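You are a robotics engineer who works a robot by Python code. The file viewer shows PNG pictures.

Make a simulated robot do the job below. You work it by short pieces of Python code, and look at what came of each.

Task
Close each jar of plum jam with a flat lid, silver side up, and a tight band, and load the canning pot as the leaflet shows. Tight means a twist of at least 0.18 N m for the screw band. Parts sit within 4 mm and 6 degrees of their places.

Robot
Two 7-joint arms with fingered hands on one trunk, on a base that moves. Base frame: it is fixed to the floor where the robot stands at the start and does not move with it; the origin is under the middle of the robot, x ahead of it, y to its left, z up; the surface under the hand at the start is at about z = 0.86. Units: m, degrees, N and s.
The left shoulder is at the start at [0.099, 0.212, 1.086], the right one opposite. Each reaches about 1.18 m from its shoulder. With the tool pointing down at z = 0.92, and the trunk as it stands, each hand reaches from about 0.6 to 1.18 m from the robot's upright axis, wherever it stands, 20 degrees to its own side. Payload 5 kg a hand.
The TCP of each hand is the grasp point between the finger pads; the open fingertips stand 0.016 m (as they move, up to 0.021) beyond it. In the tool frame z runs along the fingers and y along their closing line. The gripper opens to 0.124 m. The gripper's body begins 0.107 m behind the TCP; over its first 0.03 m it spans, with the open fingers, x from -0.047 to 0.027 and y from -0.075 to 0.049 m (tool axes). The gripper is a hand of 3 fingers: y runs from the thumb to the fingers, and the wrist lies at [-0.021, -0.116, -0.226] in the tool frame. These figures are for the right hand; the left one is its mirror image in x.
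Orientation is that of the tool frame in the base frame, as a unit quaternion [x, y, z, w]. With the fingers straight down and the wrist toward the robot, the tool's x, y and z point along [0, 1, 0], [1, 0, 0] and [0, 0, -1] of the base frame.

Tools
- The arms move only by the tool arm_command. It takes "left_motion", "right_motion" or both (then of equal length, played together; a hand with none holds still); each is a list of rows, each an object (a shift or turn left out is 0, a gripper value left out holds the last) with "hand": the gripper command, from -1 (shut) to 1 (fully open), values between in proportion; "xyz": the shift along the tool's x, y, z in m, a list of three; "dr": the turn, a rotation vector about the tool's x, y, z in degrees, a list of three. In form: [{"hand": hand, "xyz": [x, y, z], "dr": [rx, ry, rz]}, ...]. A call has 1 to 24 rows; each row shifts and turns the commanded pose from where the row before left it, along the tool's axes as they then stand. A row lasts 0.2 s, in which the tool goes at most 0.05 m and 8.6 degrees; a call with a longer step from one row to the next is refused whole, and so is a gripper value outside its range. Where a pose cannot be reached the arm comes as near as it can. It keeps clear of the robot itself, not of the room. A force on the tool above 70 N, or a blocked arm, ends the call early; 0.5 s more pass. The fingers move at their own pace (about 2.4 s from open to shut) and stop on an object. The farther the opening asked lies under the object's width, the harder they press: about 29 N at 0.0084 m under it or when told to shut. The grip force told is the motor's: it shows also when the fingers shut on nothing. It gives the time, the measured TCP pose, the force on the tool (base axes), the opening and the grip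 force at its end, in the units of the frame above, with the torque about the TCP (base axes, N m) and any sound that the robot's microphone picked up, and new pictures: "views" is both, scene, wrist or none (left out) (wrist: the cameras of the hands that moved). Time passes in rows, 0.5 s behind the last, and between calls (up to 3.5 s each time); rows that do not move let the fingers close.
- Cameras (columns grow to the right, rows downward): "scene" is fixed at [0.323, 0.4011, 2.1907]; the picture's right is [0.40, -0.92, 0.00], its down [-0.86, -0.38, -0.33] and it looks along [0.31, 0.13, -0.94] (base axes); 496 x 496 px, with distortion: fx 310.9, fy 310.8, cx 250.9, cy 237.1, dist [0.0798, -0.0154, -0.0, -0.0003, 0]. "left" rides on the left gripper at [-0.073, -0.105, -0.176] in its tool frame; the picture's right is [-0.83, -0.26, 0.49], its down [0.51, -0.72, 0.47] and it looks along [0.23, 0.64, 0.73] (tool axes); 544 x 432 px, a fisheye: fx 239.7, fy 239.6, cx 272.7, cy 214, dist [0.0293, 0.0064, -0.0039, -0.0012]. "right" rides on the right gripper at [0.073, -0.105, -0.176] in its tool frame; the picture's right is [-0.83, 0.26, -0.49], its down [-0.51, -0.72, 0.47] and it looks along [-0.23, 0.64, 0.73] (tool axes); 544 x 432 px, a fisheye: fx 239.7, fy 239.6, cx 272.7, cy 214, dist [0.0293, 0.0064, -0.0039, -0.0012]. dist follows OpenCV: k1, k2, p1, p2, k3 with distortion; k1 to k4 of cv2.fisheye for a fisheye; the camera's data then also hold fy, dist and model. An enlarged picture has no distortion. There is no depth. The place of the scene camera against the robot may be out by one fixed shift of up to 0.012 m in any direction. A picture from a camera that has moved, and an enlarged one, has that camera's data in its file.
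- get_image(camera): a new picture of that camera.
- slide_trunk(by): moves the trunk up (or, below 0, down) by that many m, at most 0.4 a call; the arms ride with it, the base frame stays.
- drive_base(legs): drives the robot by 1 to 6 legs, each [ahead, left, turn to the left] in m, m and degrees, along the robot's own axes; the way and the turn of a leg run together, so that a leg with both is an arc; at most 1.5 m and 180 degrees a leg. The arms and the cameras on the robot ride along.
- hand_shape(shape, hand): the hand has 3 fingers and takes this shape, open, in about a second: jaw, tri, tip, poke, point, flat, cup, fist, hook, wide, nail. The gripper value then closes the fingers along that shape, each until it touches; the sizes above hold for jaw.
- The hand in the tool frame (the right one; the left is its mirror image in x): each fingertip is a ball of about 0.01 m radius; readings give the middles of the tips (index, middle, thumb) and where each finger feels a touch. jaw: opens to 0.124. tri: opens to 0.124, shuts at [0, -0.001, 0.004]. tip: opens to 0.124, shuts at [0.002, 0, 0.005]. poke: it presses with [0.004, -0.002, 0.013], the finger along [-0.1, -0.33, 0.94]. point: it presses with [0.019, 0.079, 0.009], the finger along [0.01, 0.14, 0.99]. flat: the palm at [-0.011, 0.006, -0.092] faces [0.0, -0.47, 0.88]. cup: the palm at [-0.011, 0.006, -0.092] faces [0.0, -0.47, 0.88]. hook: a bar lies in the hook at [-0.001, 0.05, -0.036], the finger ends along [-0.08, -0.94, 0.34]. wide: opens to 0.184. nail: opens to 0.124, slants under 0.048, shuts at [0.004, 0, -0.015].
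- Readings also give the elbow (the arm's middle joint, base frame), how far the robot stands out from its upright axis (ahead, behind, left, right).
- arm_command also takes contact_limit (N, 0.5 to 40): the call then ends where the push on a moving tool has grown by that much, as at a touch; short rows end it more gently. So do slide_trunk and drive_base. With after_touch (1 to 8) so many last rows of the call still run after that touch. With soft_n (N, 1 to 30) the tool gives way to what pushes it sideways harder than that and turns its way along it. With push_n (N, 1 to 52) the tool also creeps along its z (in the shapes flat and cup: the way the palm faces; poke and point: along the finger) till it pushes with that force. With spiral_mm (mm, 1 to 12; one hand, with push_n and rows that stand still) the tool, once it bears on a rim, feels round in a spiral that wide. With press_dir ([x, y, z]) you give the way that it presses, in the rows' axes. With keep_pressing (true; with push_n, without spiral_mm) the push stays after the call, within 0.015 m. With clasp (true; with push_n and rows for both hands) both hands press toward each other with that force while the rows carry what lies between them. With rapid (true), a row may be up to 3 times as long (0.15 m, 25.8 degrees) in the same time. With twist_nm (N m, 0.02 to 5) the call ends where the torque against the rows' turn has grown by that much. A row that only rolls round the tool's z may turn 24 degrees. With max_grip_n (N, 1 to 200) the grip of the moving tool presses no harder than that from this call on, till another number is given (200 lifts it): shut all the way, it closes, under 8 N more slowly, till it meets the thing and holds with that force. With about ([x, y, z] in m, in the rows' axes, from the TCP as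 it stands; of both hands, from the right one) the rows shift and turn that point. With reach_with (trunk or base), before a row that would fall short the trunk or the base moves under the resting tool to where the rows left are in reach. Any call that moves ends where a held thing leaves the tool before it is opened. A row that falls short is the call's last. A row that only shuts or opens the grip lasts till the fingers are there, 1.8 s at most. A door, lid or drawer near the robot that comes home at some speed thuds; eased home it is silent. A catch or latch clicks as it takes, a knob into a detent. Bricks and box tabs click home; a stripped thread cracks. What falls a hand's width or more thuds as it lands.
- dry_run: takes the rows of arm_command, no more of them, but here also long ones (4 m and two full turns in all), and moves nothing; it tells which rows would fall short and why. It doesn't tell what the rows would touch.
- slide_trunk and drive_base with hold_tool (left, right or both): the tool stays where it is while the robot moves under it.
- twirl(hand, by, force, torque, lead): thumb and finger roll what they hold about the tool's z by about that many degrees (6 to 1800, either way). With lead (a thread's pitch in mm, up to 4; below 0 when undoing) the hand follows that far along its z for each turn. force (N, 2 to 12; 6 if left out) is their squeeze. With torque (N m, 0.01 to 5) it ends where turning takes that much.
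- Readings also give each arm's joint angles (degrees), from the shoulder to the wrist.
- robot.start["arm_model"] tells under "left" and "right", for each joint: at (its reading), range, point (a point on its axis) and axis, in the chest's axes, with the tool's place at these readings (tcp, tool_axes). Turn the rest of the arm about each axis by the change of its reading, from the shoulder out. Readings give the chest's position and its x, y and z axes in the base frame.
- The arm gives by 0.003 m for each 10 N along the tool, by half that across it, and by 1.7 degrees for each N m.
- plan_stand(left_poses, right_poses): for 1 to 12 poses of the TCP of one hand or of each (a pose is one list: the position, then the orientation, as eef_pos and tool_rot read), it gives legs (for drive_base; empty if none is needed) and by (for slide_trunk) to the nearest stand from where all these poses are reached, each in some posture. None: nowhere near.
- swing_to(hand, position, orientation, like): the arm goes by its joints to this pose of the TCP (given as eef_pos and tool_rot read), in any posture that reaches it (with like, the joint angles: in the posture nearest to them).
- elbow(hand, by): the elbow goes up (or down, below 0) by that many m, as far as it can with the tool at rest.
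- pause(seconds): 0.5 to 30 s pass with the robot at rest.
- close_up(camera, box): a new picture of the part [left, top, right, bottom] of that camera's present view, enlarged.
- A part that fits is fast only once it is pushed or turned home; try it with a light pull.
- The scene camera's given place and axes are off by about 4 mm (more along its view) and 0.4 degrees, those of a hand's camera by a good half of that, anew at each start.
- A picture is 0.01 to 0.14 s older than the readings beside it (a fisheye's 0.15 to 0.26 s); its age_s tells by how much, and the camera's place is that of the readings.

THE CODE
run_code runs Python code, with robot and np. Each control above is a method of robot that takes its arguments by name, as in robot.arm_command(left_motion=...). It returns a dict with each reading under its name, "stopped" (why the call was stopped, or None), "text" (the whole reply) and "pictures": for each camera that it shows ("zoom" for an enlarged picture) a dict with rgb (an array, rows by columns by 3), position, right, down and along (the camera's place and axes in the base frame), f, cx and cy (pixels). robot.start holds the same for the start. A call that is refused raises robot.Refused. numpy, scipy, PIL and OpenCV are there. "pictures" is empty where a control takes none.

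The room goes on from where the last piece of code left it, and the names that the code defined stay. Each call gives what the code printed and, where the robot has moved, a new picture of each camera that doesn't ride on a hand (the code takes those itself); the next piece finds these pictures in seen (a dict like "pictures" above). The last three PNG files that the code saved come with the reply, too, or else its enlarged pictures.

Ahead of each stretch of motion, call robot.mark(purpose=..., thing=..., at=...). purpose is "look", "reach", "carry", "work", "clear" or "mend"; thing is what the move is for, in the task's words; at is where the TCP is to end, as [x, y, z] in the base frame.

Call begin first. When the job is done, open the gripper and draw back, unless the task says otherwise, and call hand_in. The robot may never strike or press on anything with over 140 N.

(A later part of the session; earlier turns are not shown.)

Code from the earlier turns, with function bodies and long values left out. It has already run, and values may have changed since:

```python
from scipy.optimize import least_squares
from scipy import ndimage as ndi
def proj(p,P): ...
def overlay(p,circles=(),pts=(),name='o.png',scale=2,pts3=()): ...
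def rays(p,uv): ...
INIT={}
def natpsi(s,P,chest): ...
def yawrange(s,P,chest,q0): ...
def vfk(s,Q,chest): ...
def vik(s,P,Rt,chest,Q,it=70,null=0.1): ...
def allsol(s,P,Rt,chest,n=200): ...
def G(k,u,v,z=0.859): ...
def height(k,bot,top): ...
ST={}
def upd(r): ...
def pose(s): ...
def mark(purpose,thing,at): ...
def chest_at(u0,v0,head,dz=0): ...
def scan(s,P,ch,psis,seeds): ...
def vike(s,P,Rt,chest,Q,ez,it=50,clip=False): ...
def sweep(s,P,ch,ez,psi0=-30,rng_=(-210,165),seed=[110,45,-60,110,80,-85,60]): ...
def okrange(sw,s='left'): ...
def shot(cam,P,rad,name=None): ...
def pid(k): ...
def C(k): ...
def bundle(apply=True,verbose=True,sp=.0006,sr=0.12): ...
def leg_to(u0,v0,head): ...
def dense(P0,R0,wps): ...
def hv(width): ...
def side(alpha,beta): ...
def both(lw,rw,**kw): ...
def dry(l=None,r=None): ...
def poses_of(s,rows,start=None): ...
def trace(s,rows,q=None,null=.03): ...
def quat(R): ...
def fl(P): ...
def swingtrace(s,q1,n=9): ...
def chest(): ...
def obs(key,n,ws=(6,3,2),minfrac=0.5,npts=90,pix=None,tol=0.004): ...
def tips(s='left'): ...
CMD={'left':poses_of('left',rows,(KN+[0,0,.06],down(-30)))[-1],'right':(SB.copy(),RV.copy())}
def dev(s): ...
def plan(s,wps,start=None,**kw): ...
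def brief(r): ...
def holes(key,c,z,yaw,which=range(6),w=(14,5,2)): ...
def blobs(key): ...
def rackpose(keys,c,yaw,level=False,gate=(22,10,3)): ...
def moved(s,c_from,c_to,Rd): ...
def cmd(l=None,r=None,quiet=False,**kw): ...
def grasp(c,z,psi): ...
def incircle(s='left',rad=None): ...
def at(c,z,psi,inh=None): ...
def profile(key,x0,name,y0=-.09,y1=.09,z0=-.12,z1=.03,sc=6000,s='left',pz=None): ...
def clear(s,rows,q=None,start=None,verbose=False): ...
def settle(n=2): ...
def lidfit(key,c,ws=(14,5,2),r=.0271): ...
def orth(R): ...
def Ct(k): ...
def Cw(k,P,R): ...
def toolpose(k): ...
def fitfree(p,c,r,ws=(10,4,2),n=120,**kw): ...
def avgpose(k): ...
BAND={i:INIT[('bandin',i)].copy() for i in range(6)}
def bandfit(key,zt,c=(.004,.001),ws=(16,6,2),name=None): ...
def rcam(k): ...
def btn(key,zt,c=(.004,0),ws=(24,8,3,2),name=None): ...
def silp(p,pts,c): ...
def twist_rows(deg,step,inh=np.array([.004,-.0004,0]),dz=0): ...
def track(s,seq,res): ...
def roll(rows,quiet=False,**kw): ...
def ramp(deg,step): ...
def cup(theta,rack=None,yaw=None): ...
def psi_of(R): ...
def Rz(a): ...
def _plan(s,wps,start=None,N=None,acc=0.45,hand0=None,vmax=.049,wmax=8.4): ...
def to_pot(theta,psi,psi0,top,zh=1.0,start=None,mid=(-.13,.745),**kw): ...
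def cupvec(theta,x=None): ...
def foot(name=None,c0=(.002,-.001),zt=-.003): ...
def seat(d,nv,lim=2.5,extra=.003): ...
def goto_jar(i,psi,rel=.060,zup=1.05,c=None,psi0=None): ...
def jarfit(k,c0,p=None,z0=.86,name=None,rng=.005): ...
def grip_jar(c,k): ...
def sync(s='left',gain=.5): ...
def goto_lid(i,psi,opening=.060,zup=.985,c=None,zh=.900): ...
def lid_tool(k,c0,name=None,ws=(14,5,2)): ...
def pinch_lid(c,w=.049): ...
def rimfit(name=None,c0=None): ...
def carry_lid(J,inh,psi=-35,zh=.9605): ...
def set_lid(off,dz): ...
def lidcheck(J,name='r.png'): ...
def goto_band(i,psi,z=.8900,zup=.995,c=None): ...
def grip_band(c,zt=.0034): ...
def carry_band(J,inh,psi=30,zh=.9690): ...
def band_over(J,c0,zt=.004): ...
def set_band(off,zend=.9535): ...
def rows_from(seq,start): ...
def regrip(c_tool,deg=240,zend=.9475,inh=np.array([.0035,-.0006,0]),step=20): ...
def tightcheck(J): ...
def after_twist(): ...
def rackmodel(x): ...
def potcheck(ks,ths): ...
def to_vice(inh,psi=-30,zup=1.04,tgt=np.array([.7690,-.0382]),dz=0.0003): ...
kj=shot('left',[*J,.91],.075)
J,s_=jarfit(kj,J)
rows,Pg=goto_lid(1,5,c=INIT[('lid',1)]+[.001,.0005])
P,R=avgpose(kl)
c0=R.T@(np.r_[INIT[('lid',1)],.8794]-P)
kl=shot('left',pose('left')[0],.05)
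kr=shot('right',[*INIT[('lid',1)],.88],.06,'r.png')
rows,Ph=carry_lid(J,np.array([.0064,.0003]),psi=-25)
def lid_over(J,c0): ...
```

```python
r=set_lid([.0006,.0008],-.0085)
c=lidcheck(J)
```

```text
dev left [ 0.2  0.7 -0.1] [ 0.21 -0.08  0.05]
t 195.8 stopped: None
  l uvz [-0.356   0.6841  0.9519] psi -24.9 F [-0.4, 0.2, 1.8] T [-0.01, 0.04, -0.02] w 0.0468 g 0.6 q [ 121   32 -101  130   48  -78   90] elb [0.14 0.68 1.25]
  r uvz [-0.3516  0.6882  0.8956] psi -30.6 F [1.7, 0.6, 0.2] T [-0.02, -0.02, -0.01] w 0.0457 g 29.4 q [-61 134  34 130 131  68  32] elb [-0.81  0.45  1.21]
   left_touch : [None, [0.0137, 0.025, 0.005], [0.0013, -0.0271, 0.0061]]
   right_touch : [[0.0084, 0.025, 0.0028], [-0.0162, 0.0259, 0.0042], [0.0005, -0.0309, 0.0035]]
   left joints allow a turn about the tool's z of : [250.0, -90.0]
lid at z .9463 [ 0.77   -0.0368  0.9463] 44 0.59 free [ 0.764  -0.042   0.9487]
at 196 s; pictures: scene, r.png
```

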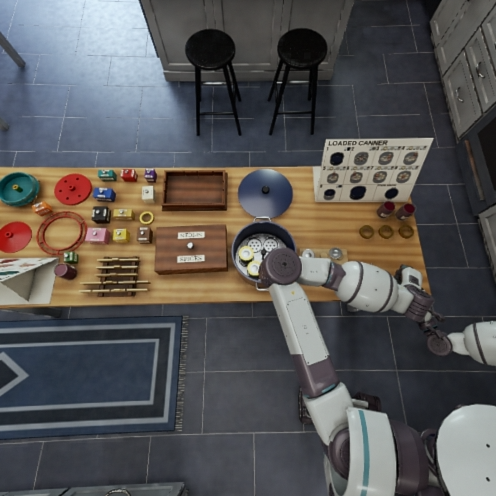

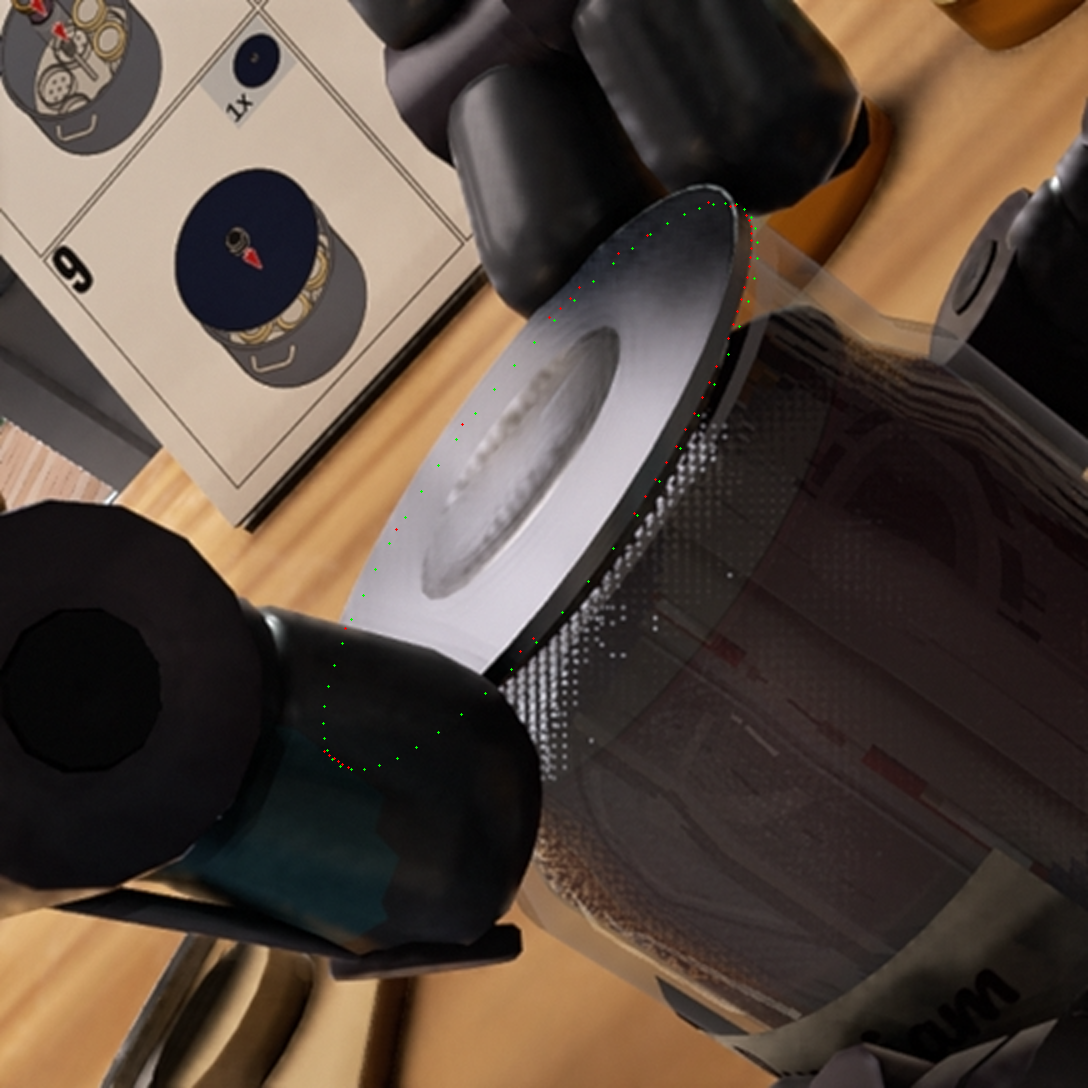

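```python
mark('clear','flat lid on the jar',CMD['left'][0])
r=cmd([{'xyz':[0,0,.0008],'hand':hv(.068)},{'hand':hv(.068)}])
c=lidcheck(J)
kl=shot('left',pose('left')[0]+[0,0,-.02],.06); c,b=lid_tool(kl,[.005,0,.005],'l.png')
```

```text
dev left [-2.1  0.1  0.6] [ 0.21 -0.08  0.05]
t 197.4 stopped: None
  l uvz [-0.3583  0.6835  0.9518] psi -24.9 F [-0.2, 0.0, -0.6] T [0.03, 0.0, 0.02] w 0.0667 g 0.1 q [ 120   32 -102  130   48  -78   90] elb [0.13 0.68 1.25]
  r uvz [-0.3516  0.6882  0.8956] psi -30.6 F [1.4, -1.4, 0.0] T [-0.01, 0.0, 0.0] w 0.0457 g 29.3 q [-61 134  34 131 131  68  32] elb [-0.81  0.45  1.21]
   right_touch : [[0.0083, 0.0255, 0.0029], [-0.0157, 0.0257, 0.0041], [0.0001, -0.0314, 0.0031]]
   left joints allow a turn about the tool's z of : [250.0, -90.0]
lid at z .9463 [ 0.7688 -0.039   0.9463] 117 0.56 free [ 0.7682 -0.0396  0.9466]
rim [ 6.2 -0.7  5. ] 59 0.57 free [ 6.  -1.3  4. ] | button [ 6.5 -0.6  5. ] 96 0.36 free [6.9 0.  6.1]
at 197 s; pictures: scene, r.png, l.png
```

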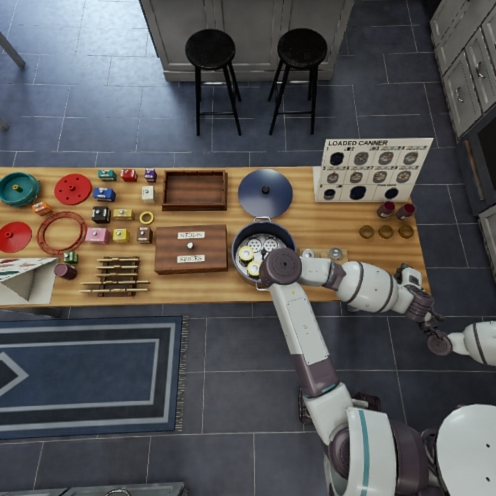

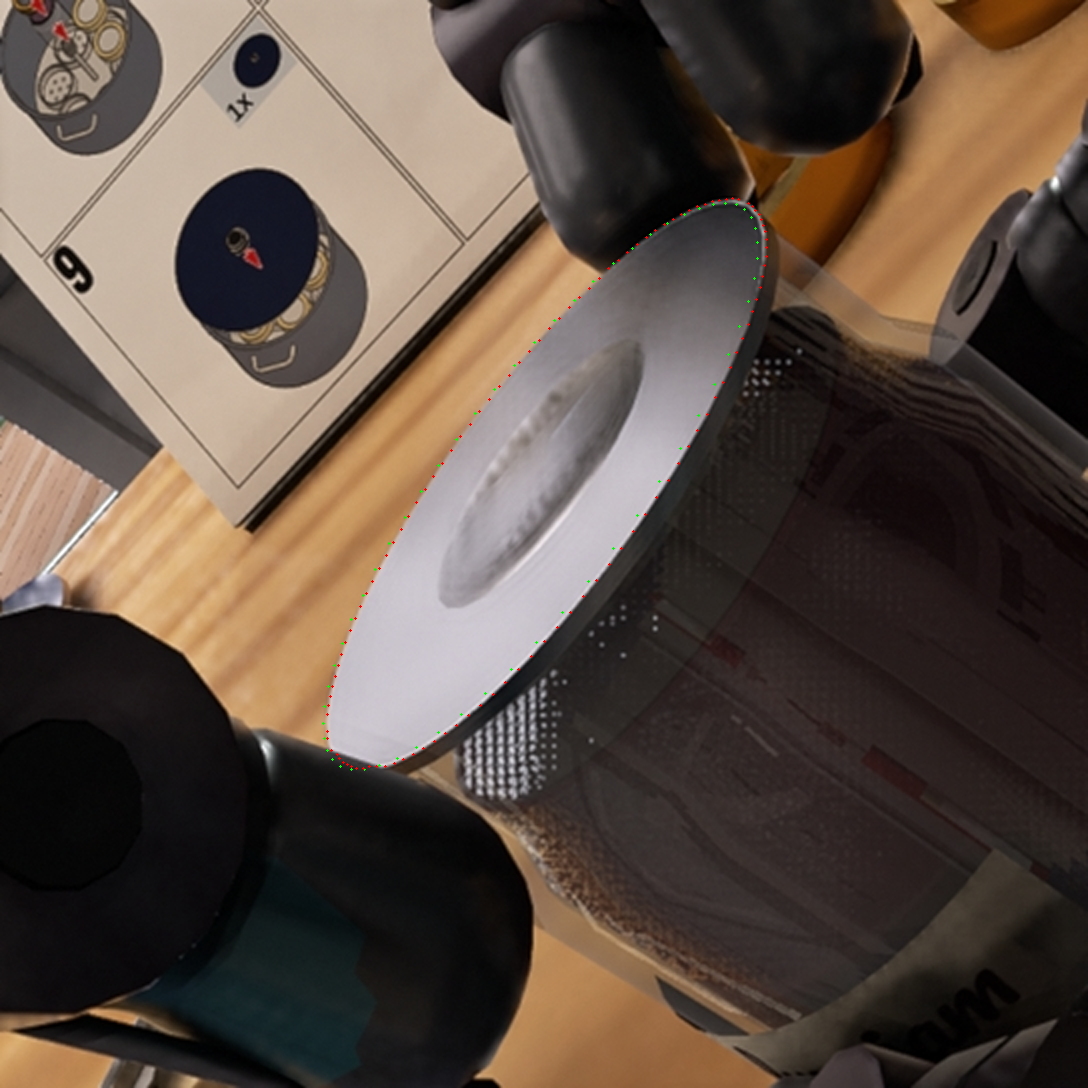

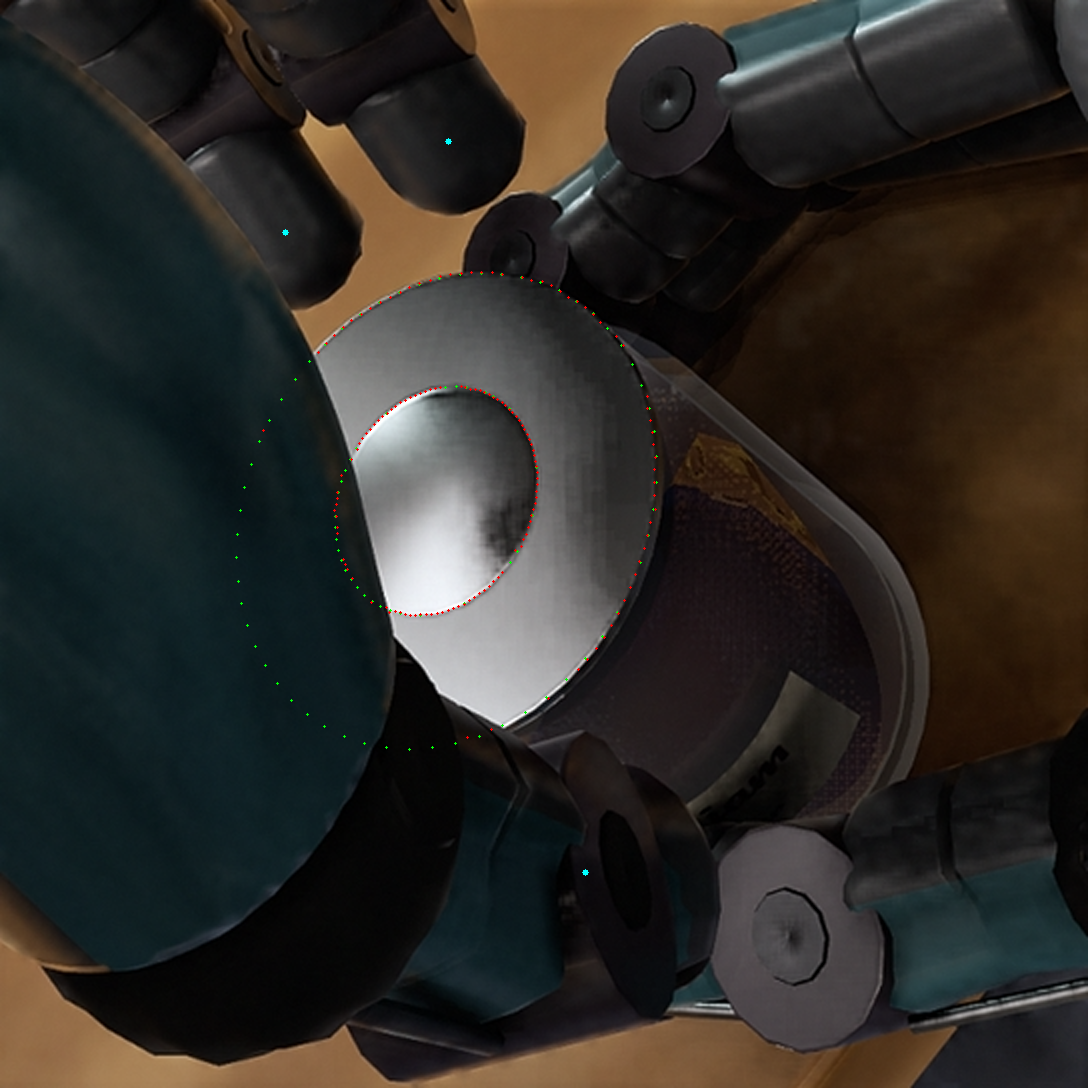

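```python
sync('left',.4)
rows,Pg=goto_band(2,15,c=BAND[2]+[.002,.0005]); clear('left',rows)
mark('reach','screw band',Pg-[0,0,.012])
r=cmd(rows+settle())
def band_tool(cw):
    kl=shot('left',[*cw,.872],.055); P,R=avgpose(kl); c0=R.T@(np.r_[cw,.874]-P); cc,c2=bandfit(kl,c0[2],c=c0[:2],ws=(24,8,2),name='l.png')
    cf,e,rms=fitfree(Ct(kl),cc,.022,ws=(3,2)); cg,e,rms=fitfree(Ct(kl),c2,.0305,ws=(3,2)); print('free',cf*1000,cg*1000); return cc,cf
cc,cf=band_tool(BAND[2])
```

```text
11 rows: pot clearance 0.123, joint margin 13, err 0.000, end q [113  28 -98  95  48 -84  98] elb [0.1  0.69 1.19]
 dev left [0.3 1.8 0.6] [ 0.15  0.17 -0.12]
t 200.1 stopped: None
  l uvz [-0.3028  0.945   0.8906] psi 14.9 F [-0.6, -0.2, -1.2] T [0.01, 0.01, -0.01] w 0.0746 g 0.1 q [ 116   28 -102   94   50  -81   99] elb [0.1  0.7  1.22]
  r uvz [-0.3513  0.6883  0.8955] psi -30.6 F [1.7, 0.3, -0.2] T [0.0, -0.03, -0.01] w 0.0457 g 28.9 q [-61 134  34 131 131  68  32] elb [-0.81  0.45  1.21]
   left_mean force : [0.23, -0.15, 0.12]
   right_mean force : [1.51, 0.42, 0.44]
   right_touch : [[0.0084, 0.0251, 0.0038], [-0.0166, 0.0262, 0.0038], [0.0003, -0.0308, 0.0031]]
   left joints allow a turn about the tool's z of : [230.0, -100.0]
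l_132 band inner [ 2.8 -0.7 16. ] 101 0.36 outer [ 3.1 -0.8 16. ] 78 0.35
free [ 2.799  -0.8117 15.8438] [ 3.0514 -0.7773 15.9835]
at 200 s; pictures: scene, l.png
```

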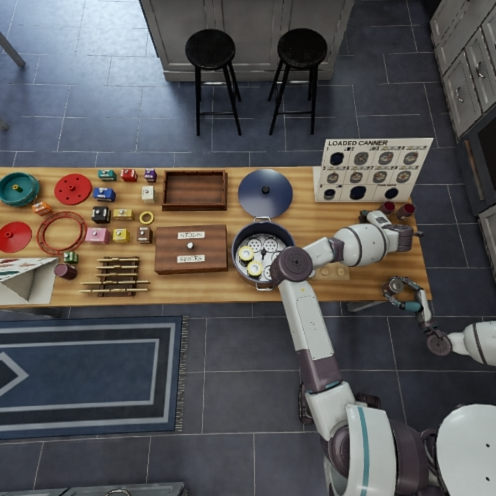

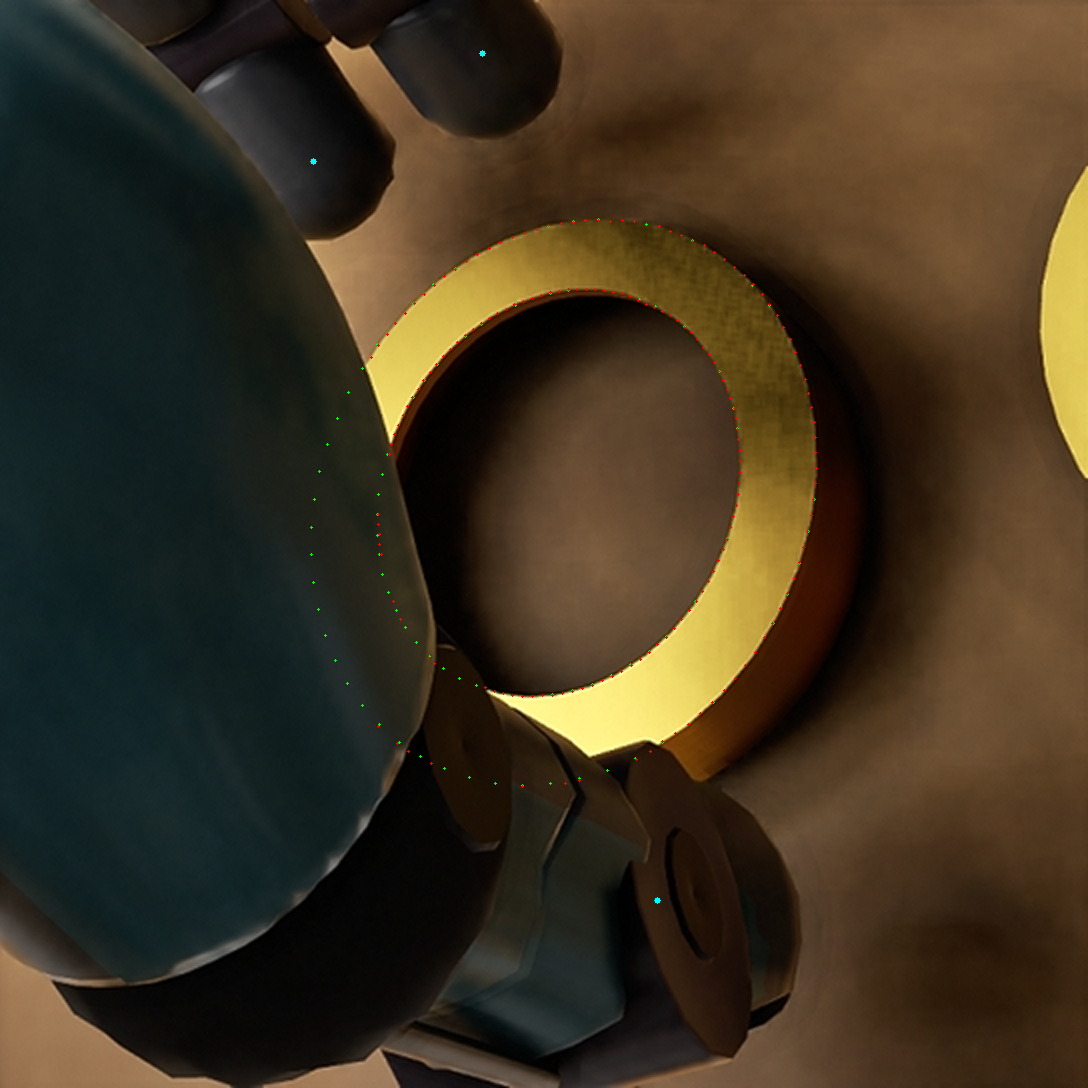

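```python
def grip_band(c,zt=.0032,tx=.003):
    d=np.array(c)-[tx,-.0004,zt]; P0,R0=CMD['left']
    rows=plan('left',[(P0+R0@d,R0,{'v':.005})])
    return cmd(rows+[{'hand':hv(.050)}]+settle(1),contact_limit=3)
sync('left',.4)
r=grip_band([.0029,-.0008,.0159])
kl=shot('left',pose('left')[0],.05); cc,c2=bandfit(kl,.0034,c=(.004,0),name='l.png'); cf,e,rms=fitfree(Ct(kl),cc,.022,ws=(3,2)); print(cf*1000)
```

```text
dev left [ 0.1 -0.1 -0.5] [ 0.09  0.1  -0.07]
t 202.8 stopped: None
  l uvz [-0.3031  0.9435  0.877 ] psi 14.9 F [-0.2, 0.0, 0.7] T [0.01, -0.02, 0.02] w 0.0513 g 6.1 q [ 115   27 -102   94   49  -81  100] elb [0.1  0.7  1.21]
  r uvz [-0.3513  0.6883  0.8955] psi -30.6 F [1.1, 0.8, -0.4] T [0.01, 0.0, -0.04] w 0.0457 g 29.1 q [-61 134  34 131 131  68  32] elb [-0.81  0.45  1.21]
   left_mean force : [0.23, -0.01, -0.2]
   left_touch : [[-0.0043, 0.0292, 0.0049], [0.0134, 0.0286, 0.0049], [0.0021, -0.0301, 0.0036]]
   right_mean force : [0.97, 0.45, 0.01]
   right_touch : [[0.0084, 0.025, 0.0031], [-0.0163, 0.0255, 0.0042], [-0.0001, -0.0306, 0.003]]
   left joints allow a turn about the tool's z of : [230.0, -100.0]
l_133 band inner [5.6 0.4 3.4] 65 0.45 outer [5.8 0.3 3.4] 56 0.4
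[ 5.2922 -0.3557  2.1157]
at 203 s; pictures: scene, l.png
```

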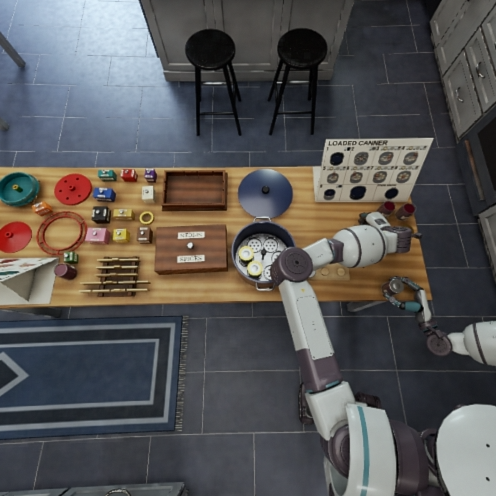

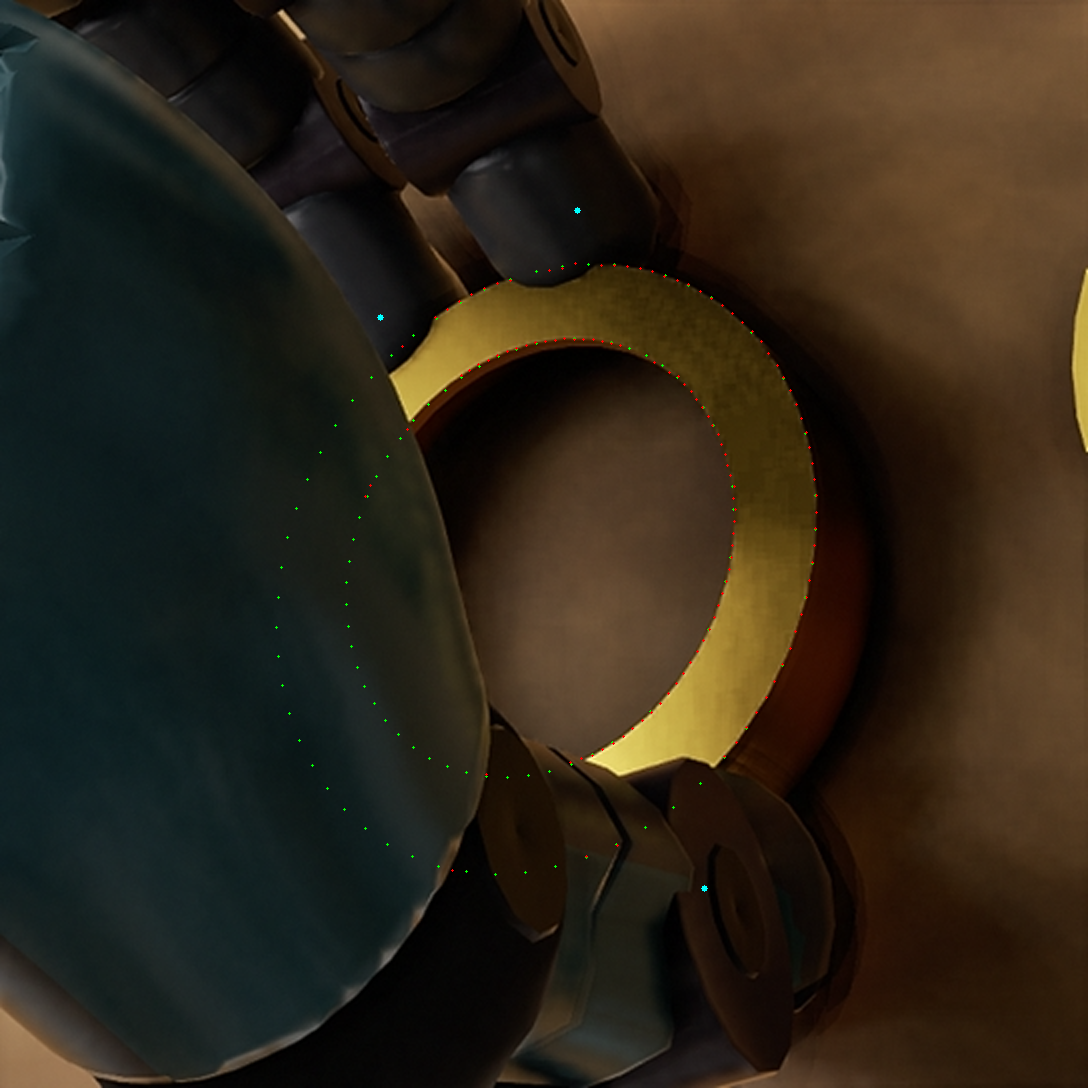

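```python
sync('left',.4)
rows,Ph=carry_band(J,np.array([.0056,.0001])); clear('left',rows)
mark('carry','screw band onto the jar',Ph-[0,0,.013])
r=cmd(rows)
cc,b=band_over(J,(.0056,.0001),zt=.003)
```

```text
13 rows: pot clearance 0.131, joint margin 4, err 0.000, end q [ 126   18 -103  121   69 -107  141] elb [0.02 0.71 1.29]
 dev left [ 0.8 -1.2 -1.9] [ 0.04 -0.09  0.17]
t 205.9 stopped: None
  l uvz [-0.3551  0.687   0.9671] psi 30.2 F [0.3, 0.7, 0.2] T [-0.01, -0.02, 0.01] w 0.0522 g 6.9 q [ 132   16 -109  121   72 -100  144] elb [0.01 0.7  1.34]
  r uvz [-0.3506  0.6893  0.8948] psi -30.6 F [1.8, 0.4, 0.0] T [0.02, 0.0, -0.01] w 0.0456 g 29.2 q [-61 135  34 130 131  68  32] elb [-0.81  0.45  1.22]
   left_mean force : [0.06, -0.22, 0.37]
   left_touch : [None, [0.0143, 0.0282, 0.0045], [0.0015, -0.0301, 0.0039]]
   right_mean force : [0.8, 0.37, 0.63]
   right_touch : [[0.0078, 0.0254, 0.0032], [-0.0157, 0.0261, 0.0042], [-0.0002, -0.0304, 0.003]]
   left joints allow a turn about the tool's z of : [110.0, -30.0]
l_134 band inner [2.5 0.3 3. ] 52 0.58 outer [ 1.2 -0.8  3. ] 21 0.44
free [2.3 0.6 3.9]
l_134 button [ 2.2 -0.7 19.9] 84 0.45 r 13.01
jar by pose in tool [ 4.1  1.2 19.9]
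band by left [ 0.77   -0.0395  0.9632] by right [ 0.7705 -0.04    0.9624] 47 0.6 at left z [ 0.768  -0.043   0.9632]
offset to lid [ -0.   -1.2 -16.9] to jar (left) [-0.8  1.7] (right) [1.2 5.2] tilt [-0.16 -0.06]
at 206 s; pictures: scene, l.png, l2.png, r.png
```

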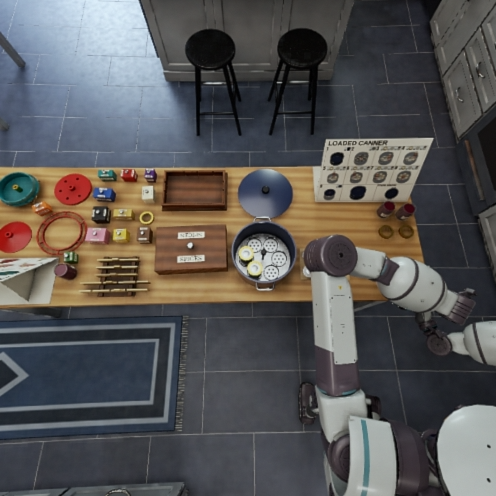

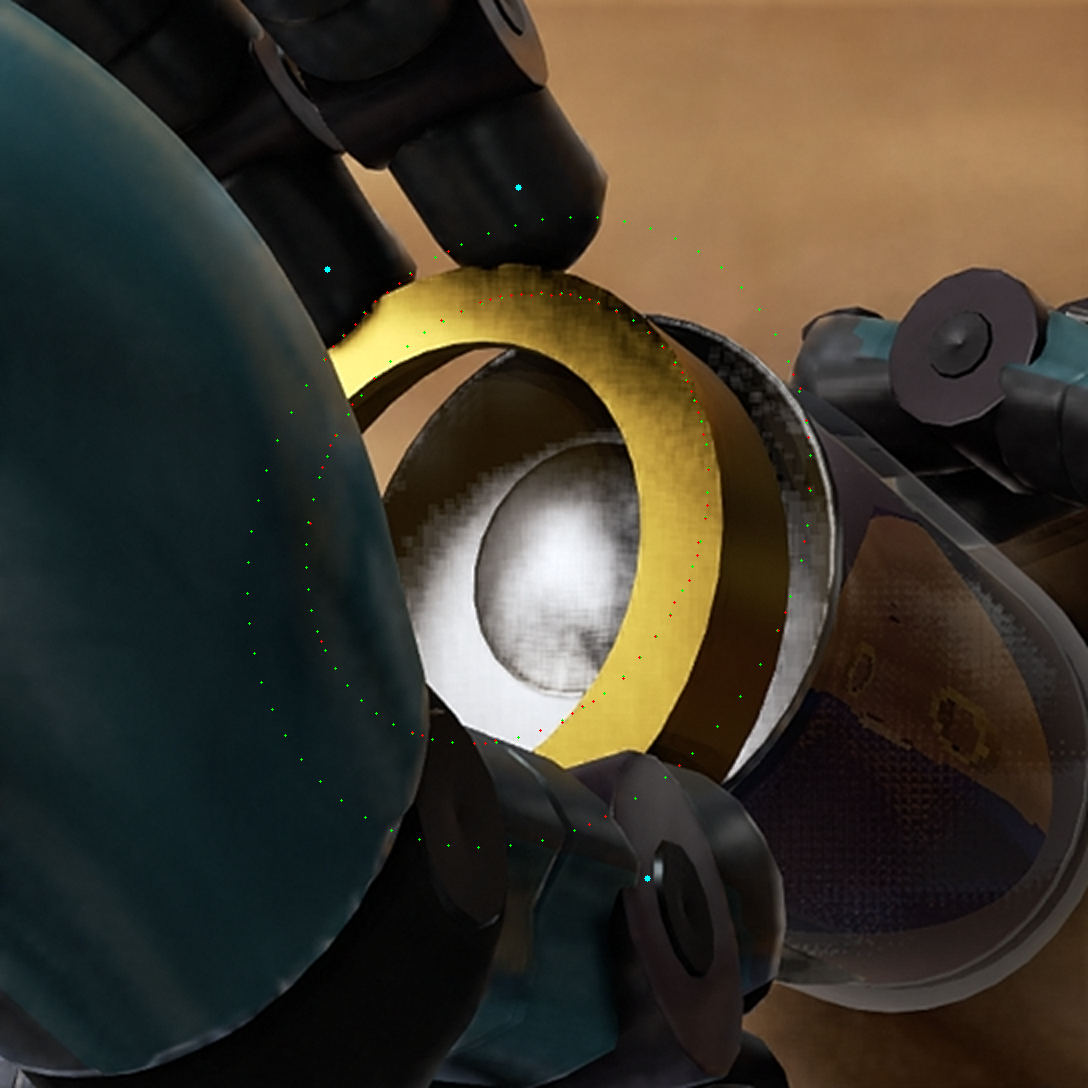

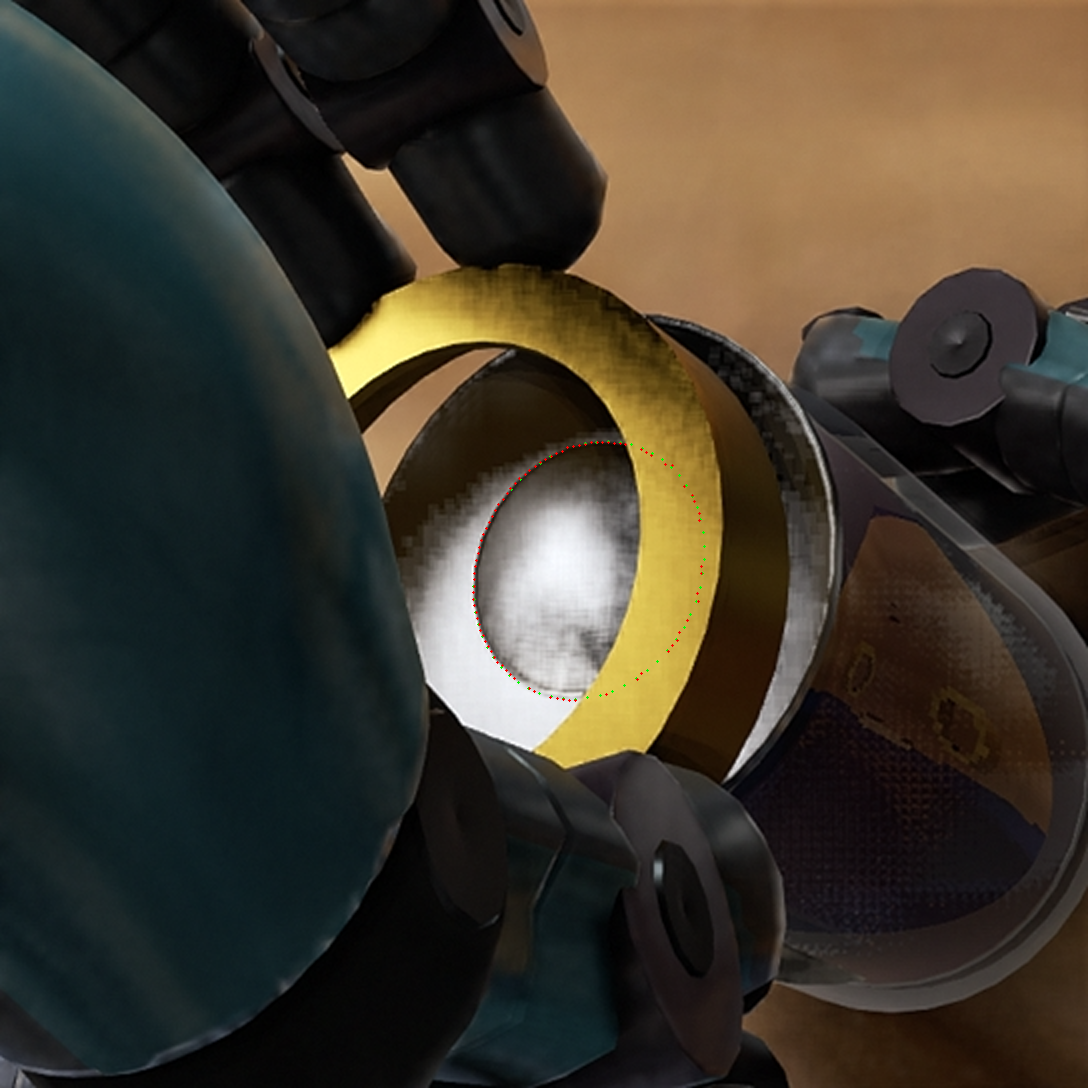

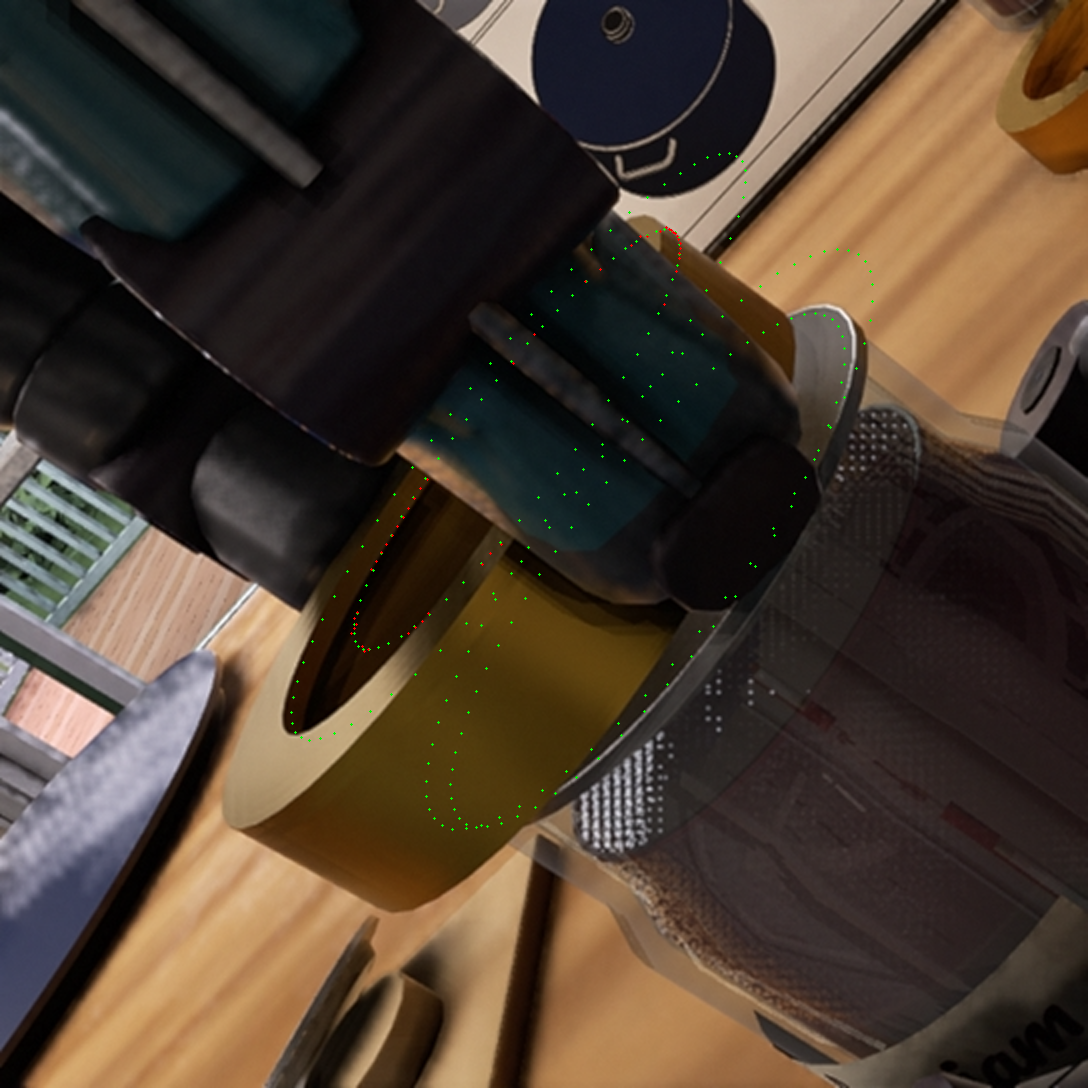

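```python
def circ3(c,n,r,t):
    n=n/np.linalg.norm(n); a=np.cross(n,[0,1.,0]); a/=np.linalg.norm(a); b=np.cross(n,a); return c+r*(np.cos(t)[:,None]*a+np.sin(t)[:,None]*b)
def cres3(o,D,c,n,r):
    n=n/np.linalg.norm(n); t=((c-o)@n)/(D@n); X=o+D*t[:,None]; return np.linalg.norm(X-c,axis=1)-r
def tiltfit(p,c0,rs,ws=(6,3,2)):
    """concentric circles in one plane: centre and normal"""
    E=[]
    for r_ in rs:
        c,e,rms=fitfree(p,c0,r_,ws=ws); E.append(rays(p,e))
    o=np.array(p['position']); f=lambda x:np.concatenate([cres3(o,D,x[:3],np.array([x[3],x[4],1.]),r_)*1000 for D,r_ in zip(E,rs)])
    s=least_squares(f,[*c0,0,0],x_scale=[1e-3]*3+[.02]*2,loss='cauchy',f_scale=.1); print('centre',(s.x[:3]*1000).round(1),'tilt',np.degrees(s.x[3:]).round(1),'rms',np.sqrt(np.mean(s.fun**2)).round(3),len(s.fun)); return s.x
def band_seek(k,zt,x0=.004,y0=0,rx=.008,ry=.003):
    p=Ct(k); im=ndi.gaussian_filter(p['rgb'].astype(float),(1.2,1.2,0)); ye=im[...,0]-im[...,2]; G=np.minimum(np.hypot(ndi.sobel(ye,0),ndi.sobel(ye,1))/8,8)
    t=np.radians(np.linspace(70,230,60)); cs=np.c_[np.cos(t),np.sin(t),0*t]; M=np.vstack([cs*.022,cs*.0305]); best=None
    for a in np.arange(-rx,rx,.0004):
        for b in np.arange(-ry,ry,.0004):
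            q=proj(p,M+[x0+a,y0+b,zt]); s=ndi.map_coordinates(G,[q[:,1],q[:,0]],order=1).mean()
            if best is None or s>best[0]: best=(s,x0+a,y0+b)
    return best[1:]
kl=shot('left',pose('left')[0]+[0,0,-.01],.05); c0=band_seek(kl,.003,x0=.007); print(c0)
cc,b=band_over(J,c0,zt=.003); tiltfit(Ct(kl),cc,(.022,.0305))
```

```text
(np.float64(0.010200000000000004), np.float64(-0.0009999999999999992))
l_137 band inner [10.2 -1.2  3. ] 56 0.42 outer [10.5 -1.   3. ] 47 0.42
free [10.8 -0.2  4.7]
l_137 button [ 2.2 -0.7 19.9] 82 0.44 r 13.02
jar by pose in tool [ 4.1  1.2 19.9]
band by left [ 0.7629 -0.0362  0.9632] by right [ 0.7618 -0.0381  0.9641] 76 0.76 at left z [ 0.7646 -0.0344  0.9632]
offset to lid [  7.1  -4.5 -16.9] to jar (left) [ 6.3 -1.6] (right) [ 4.6 -3.4] tilt [-0.16 -0.06]
centre [11.2  0.6  6.4] tilt [-1.9  0.8] rms 0.19 119
at 206 s; pictures: l.png, l2.png, r.png
```

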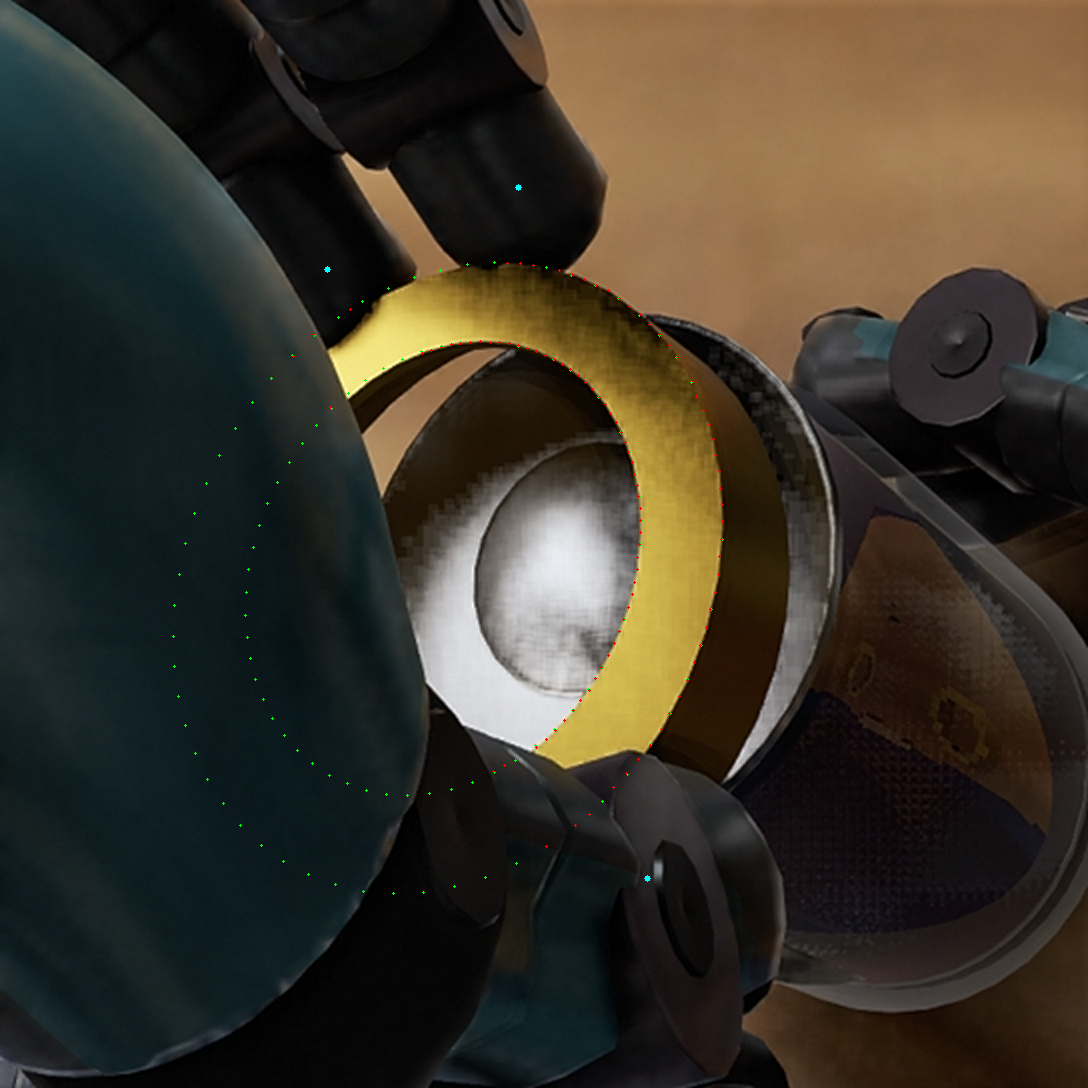

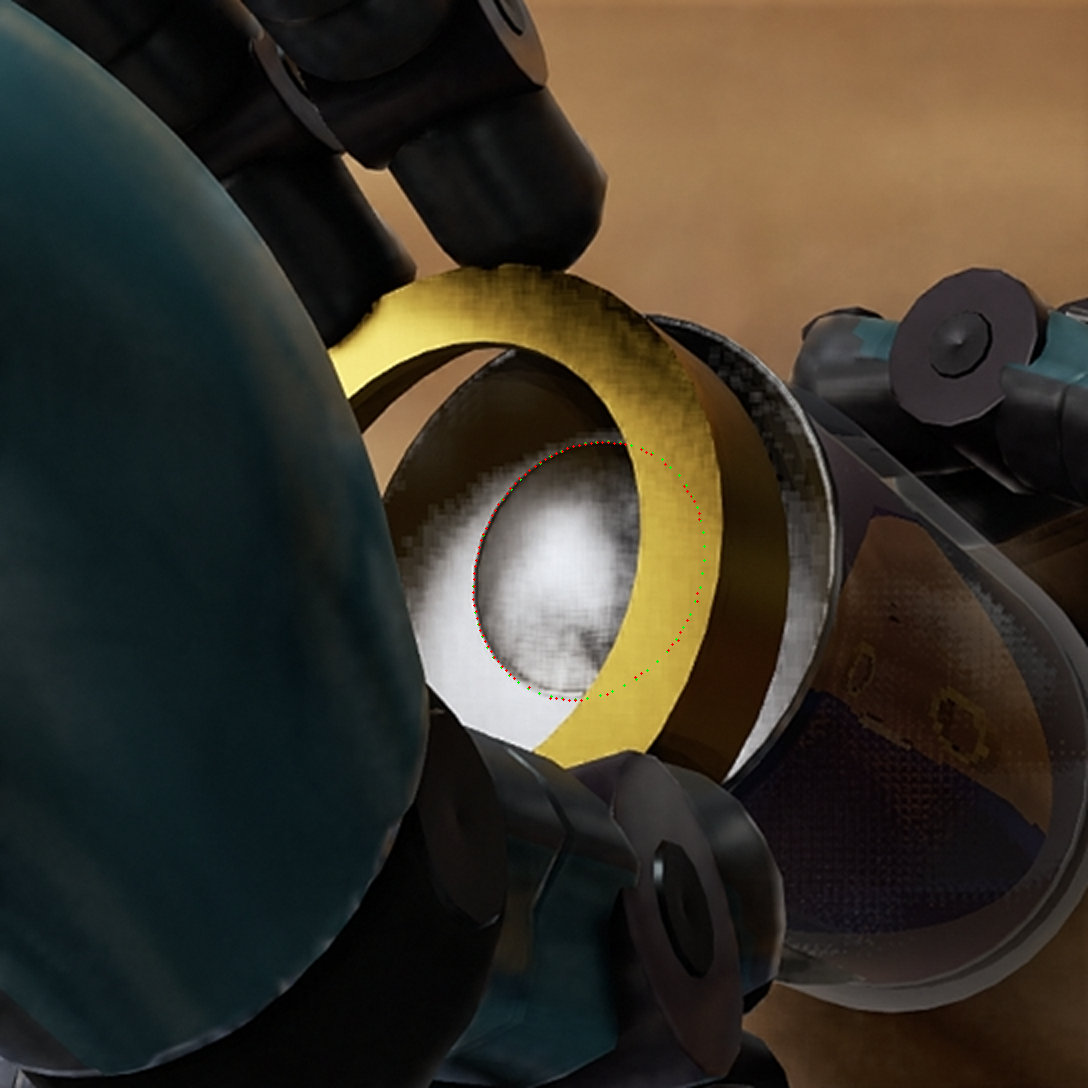

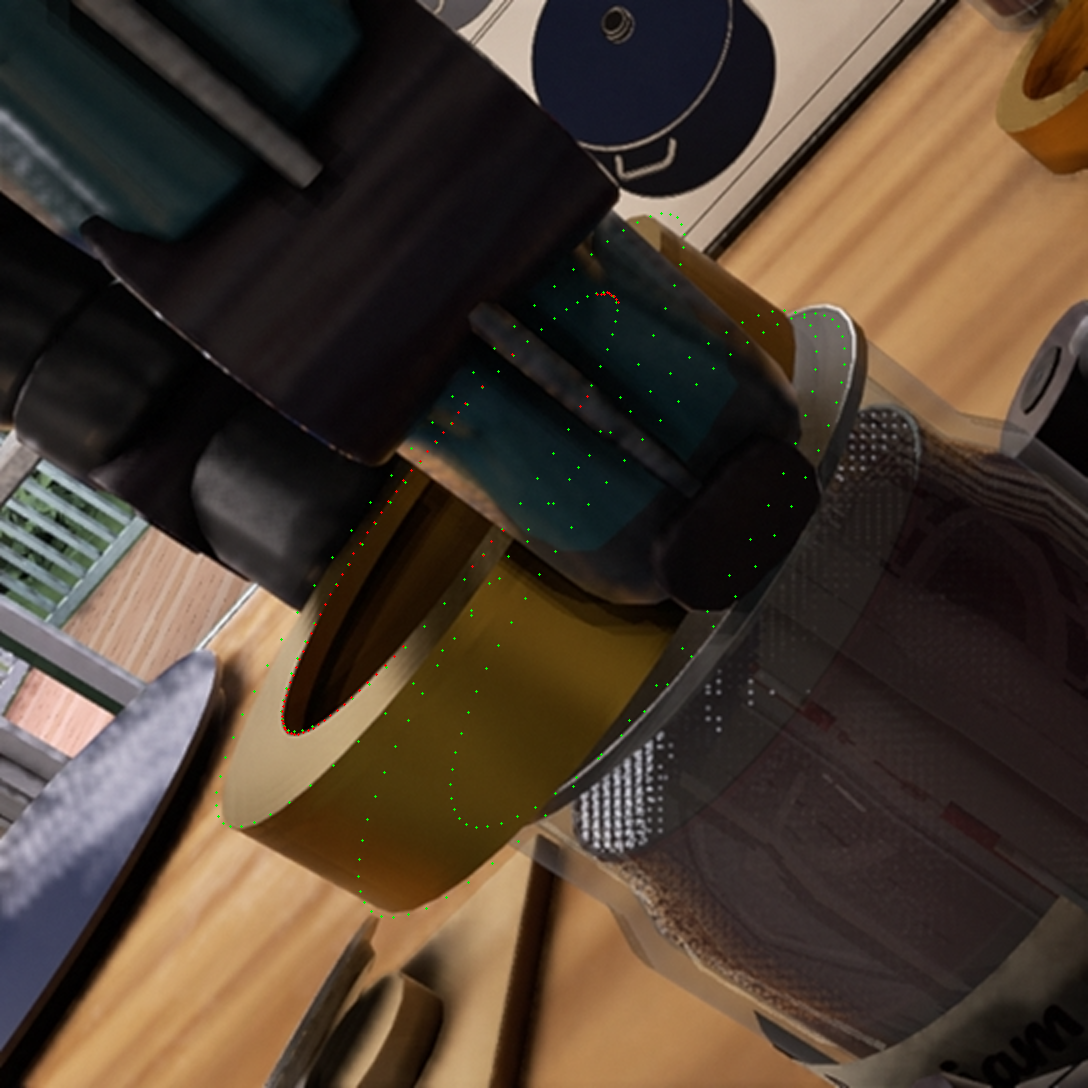

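```python
sync('left',.4); P0,R0=CMD['left']
r=cmd(plan('left',[(P0+[.0069,-.0039,0],R0,{'v':.004})])+settle())
kr=shot('right',[*J,.925],.06); RP=avgpose(kr)
kl=shot('left',pose('left')[0]+[0,0,-.01],.05); c0=band_seek(kl,.0035,x0=.009); print(c0)
cc,b=band_over(J,c0,zt=.0035); x=tiltfit(Ct(kl),cc,(.022,.0305))
```

```text
dev left [-0.5  0.6 -1.5] [ 0.02 -0.05  0.1 ]
t 206.9 stopped: None
  l uvz [-0.3625  0.693   0.9667] psi 30.2 F [0.4, -0.1, -0.6] T [-0.05, 0.02, -0.04] w 0.0512 g 4.3 q [ 131   15 -109  120   72 -100  143] elb [0.   0.7  1.34]
  r uvz [-0.3506  0.6892  0.8948] psi -30.6 F [1.7, 0.2, 0.7] T [-0.03, -0.01, -0.03] w 0.0456 g 28.8 q [-61 135  34 130 131  68  32] elb [-0.81  0.45  1.22]
   left_mean force : [0.42, 0.2, -0.07]
   left_touch : [[-0.0036, 0.0246, 0.0043], [0.0141, 0.029, 0.0048], [0.001, -0.0288, 0.0042]]
   right_mean force : [1.13, 0.49, 0.35]
   right_touch : [[0.0077, 0.0252, 0.0029], [-0.016, 0.0257, 0.0038], [0.0007, -0.0308, 0.003]]
   left joints allow a turn about the tool's z of : [110.0, -30.0]
(np.float64(0.010600000000000004), np.float64(-0.000599999999999999))
l_141 band inner [10.5 -0.8  3.5] 61 0.44 outer [10.7 -0.7  3.5] 43 0.41
free [10.7 -0.4  4.2]
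l_141 button [11.6 -1.7 20.4] 79 0.47 r 13.0
jar by pose in tool [13.3 -0.6 20.4]
band by left [ 0.7714 -0.0396  0.9632] by right [ 0.7732 -0.0372  0.9632] 77 0.68 at left z [ 0.7731 -0.0373  0.9632]
offset to lid [ -1.2  -0.4 -16.9] to jar (left) [-2.2  1.8] (right) [-3.9 -0.5] tilt [-0.19 -0.08]
centre [11.1  0.3  5.6] tilt [-1.4  0.5] rms 0.126 120
at 207 s; pictures: scene, l.png, l2.png, r.png
```

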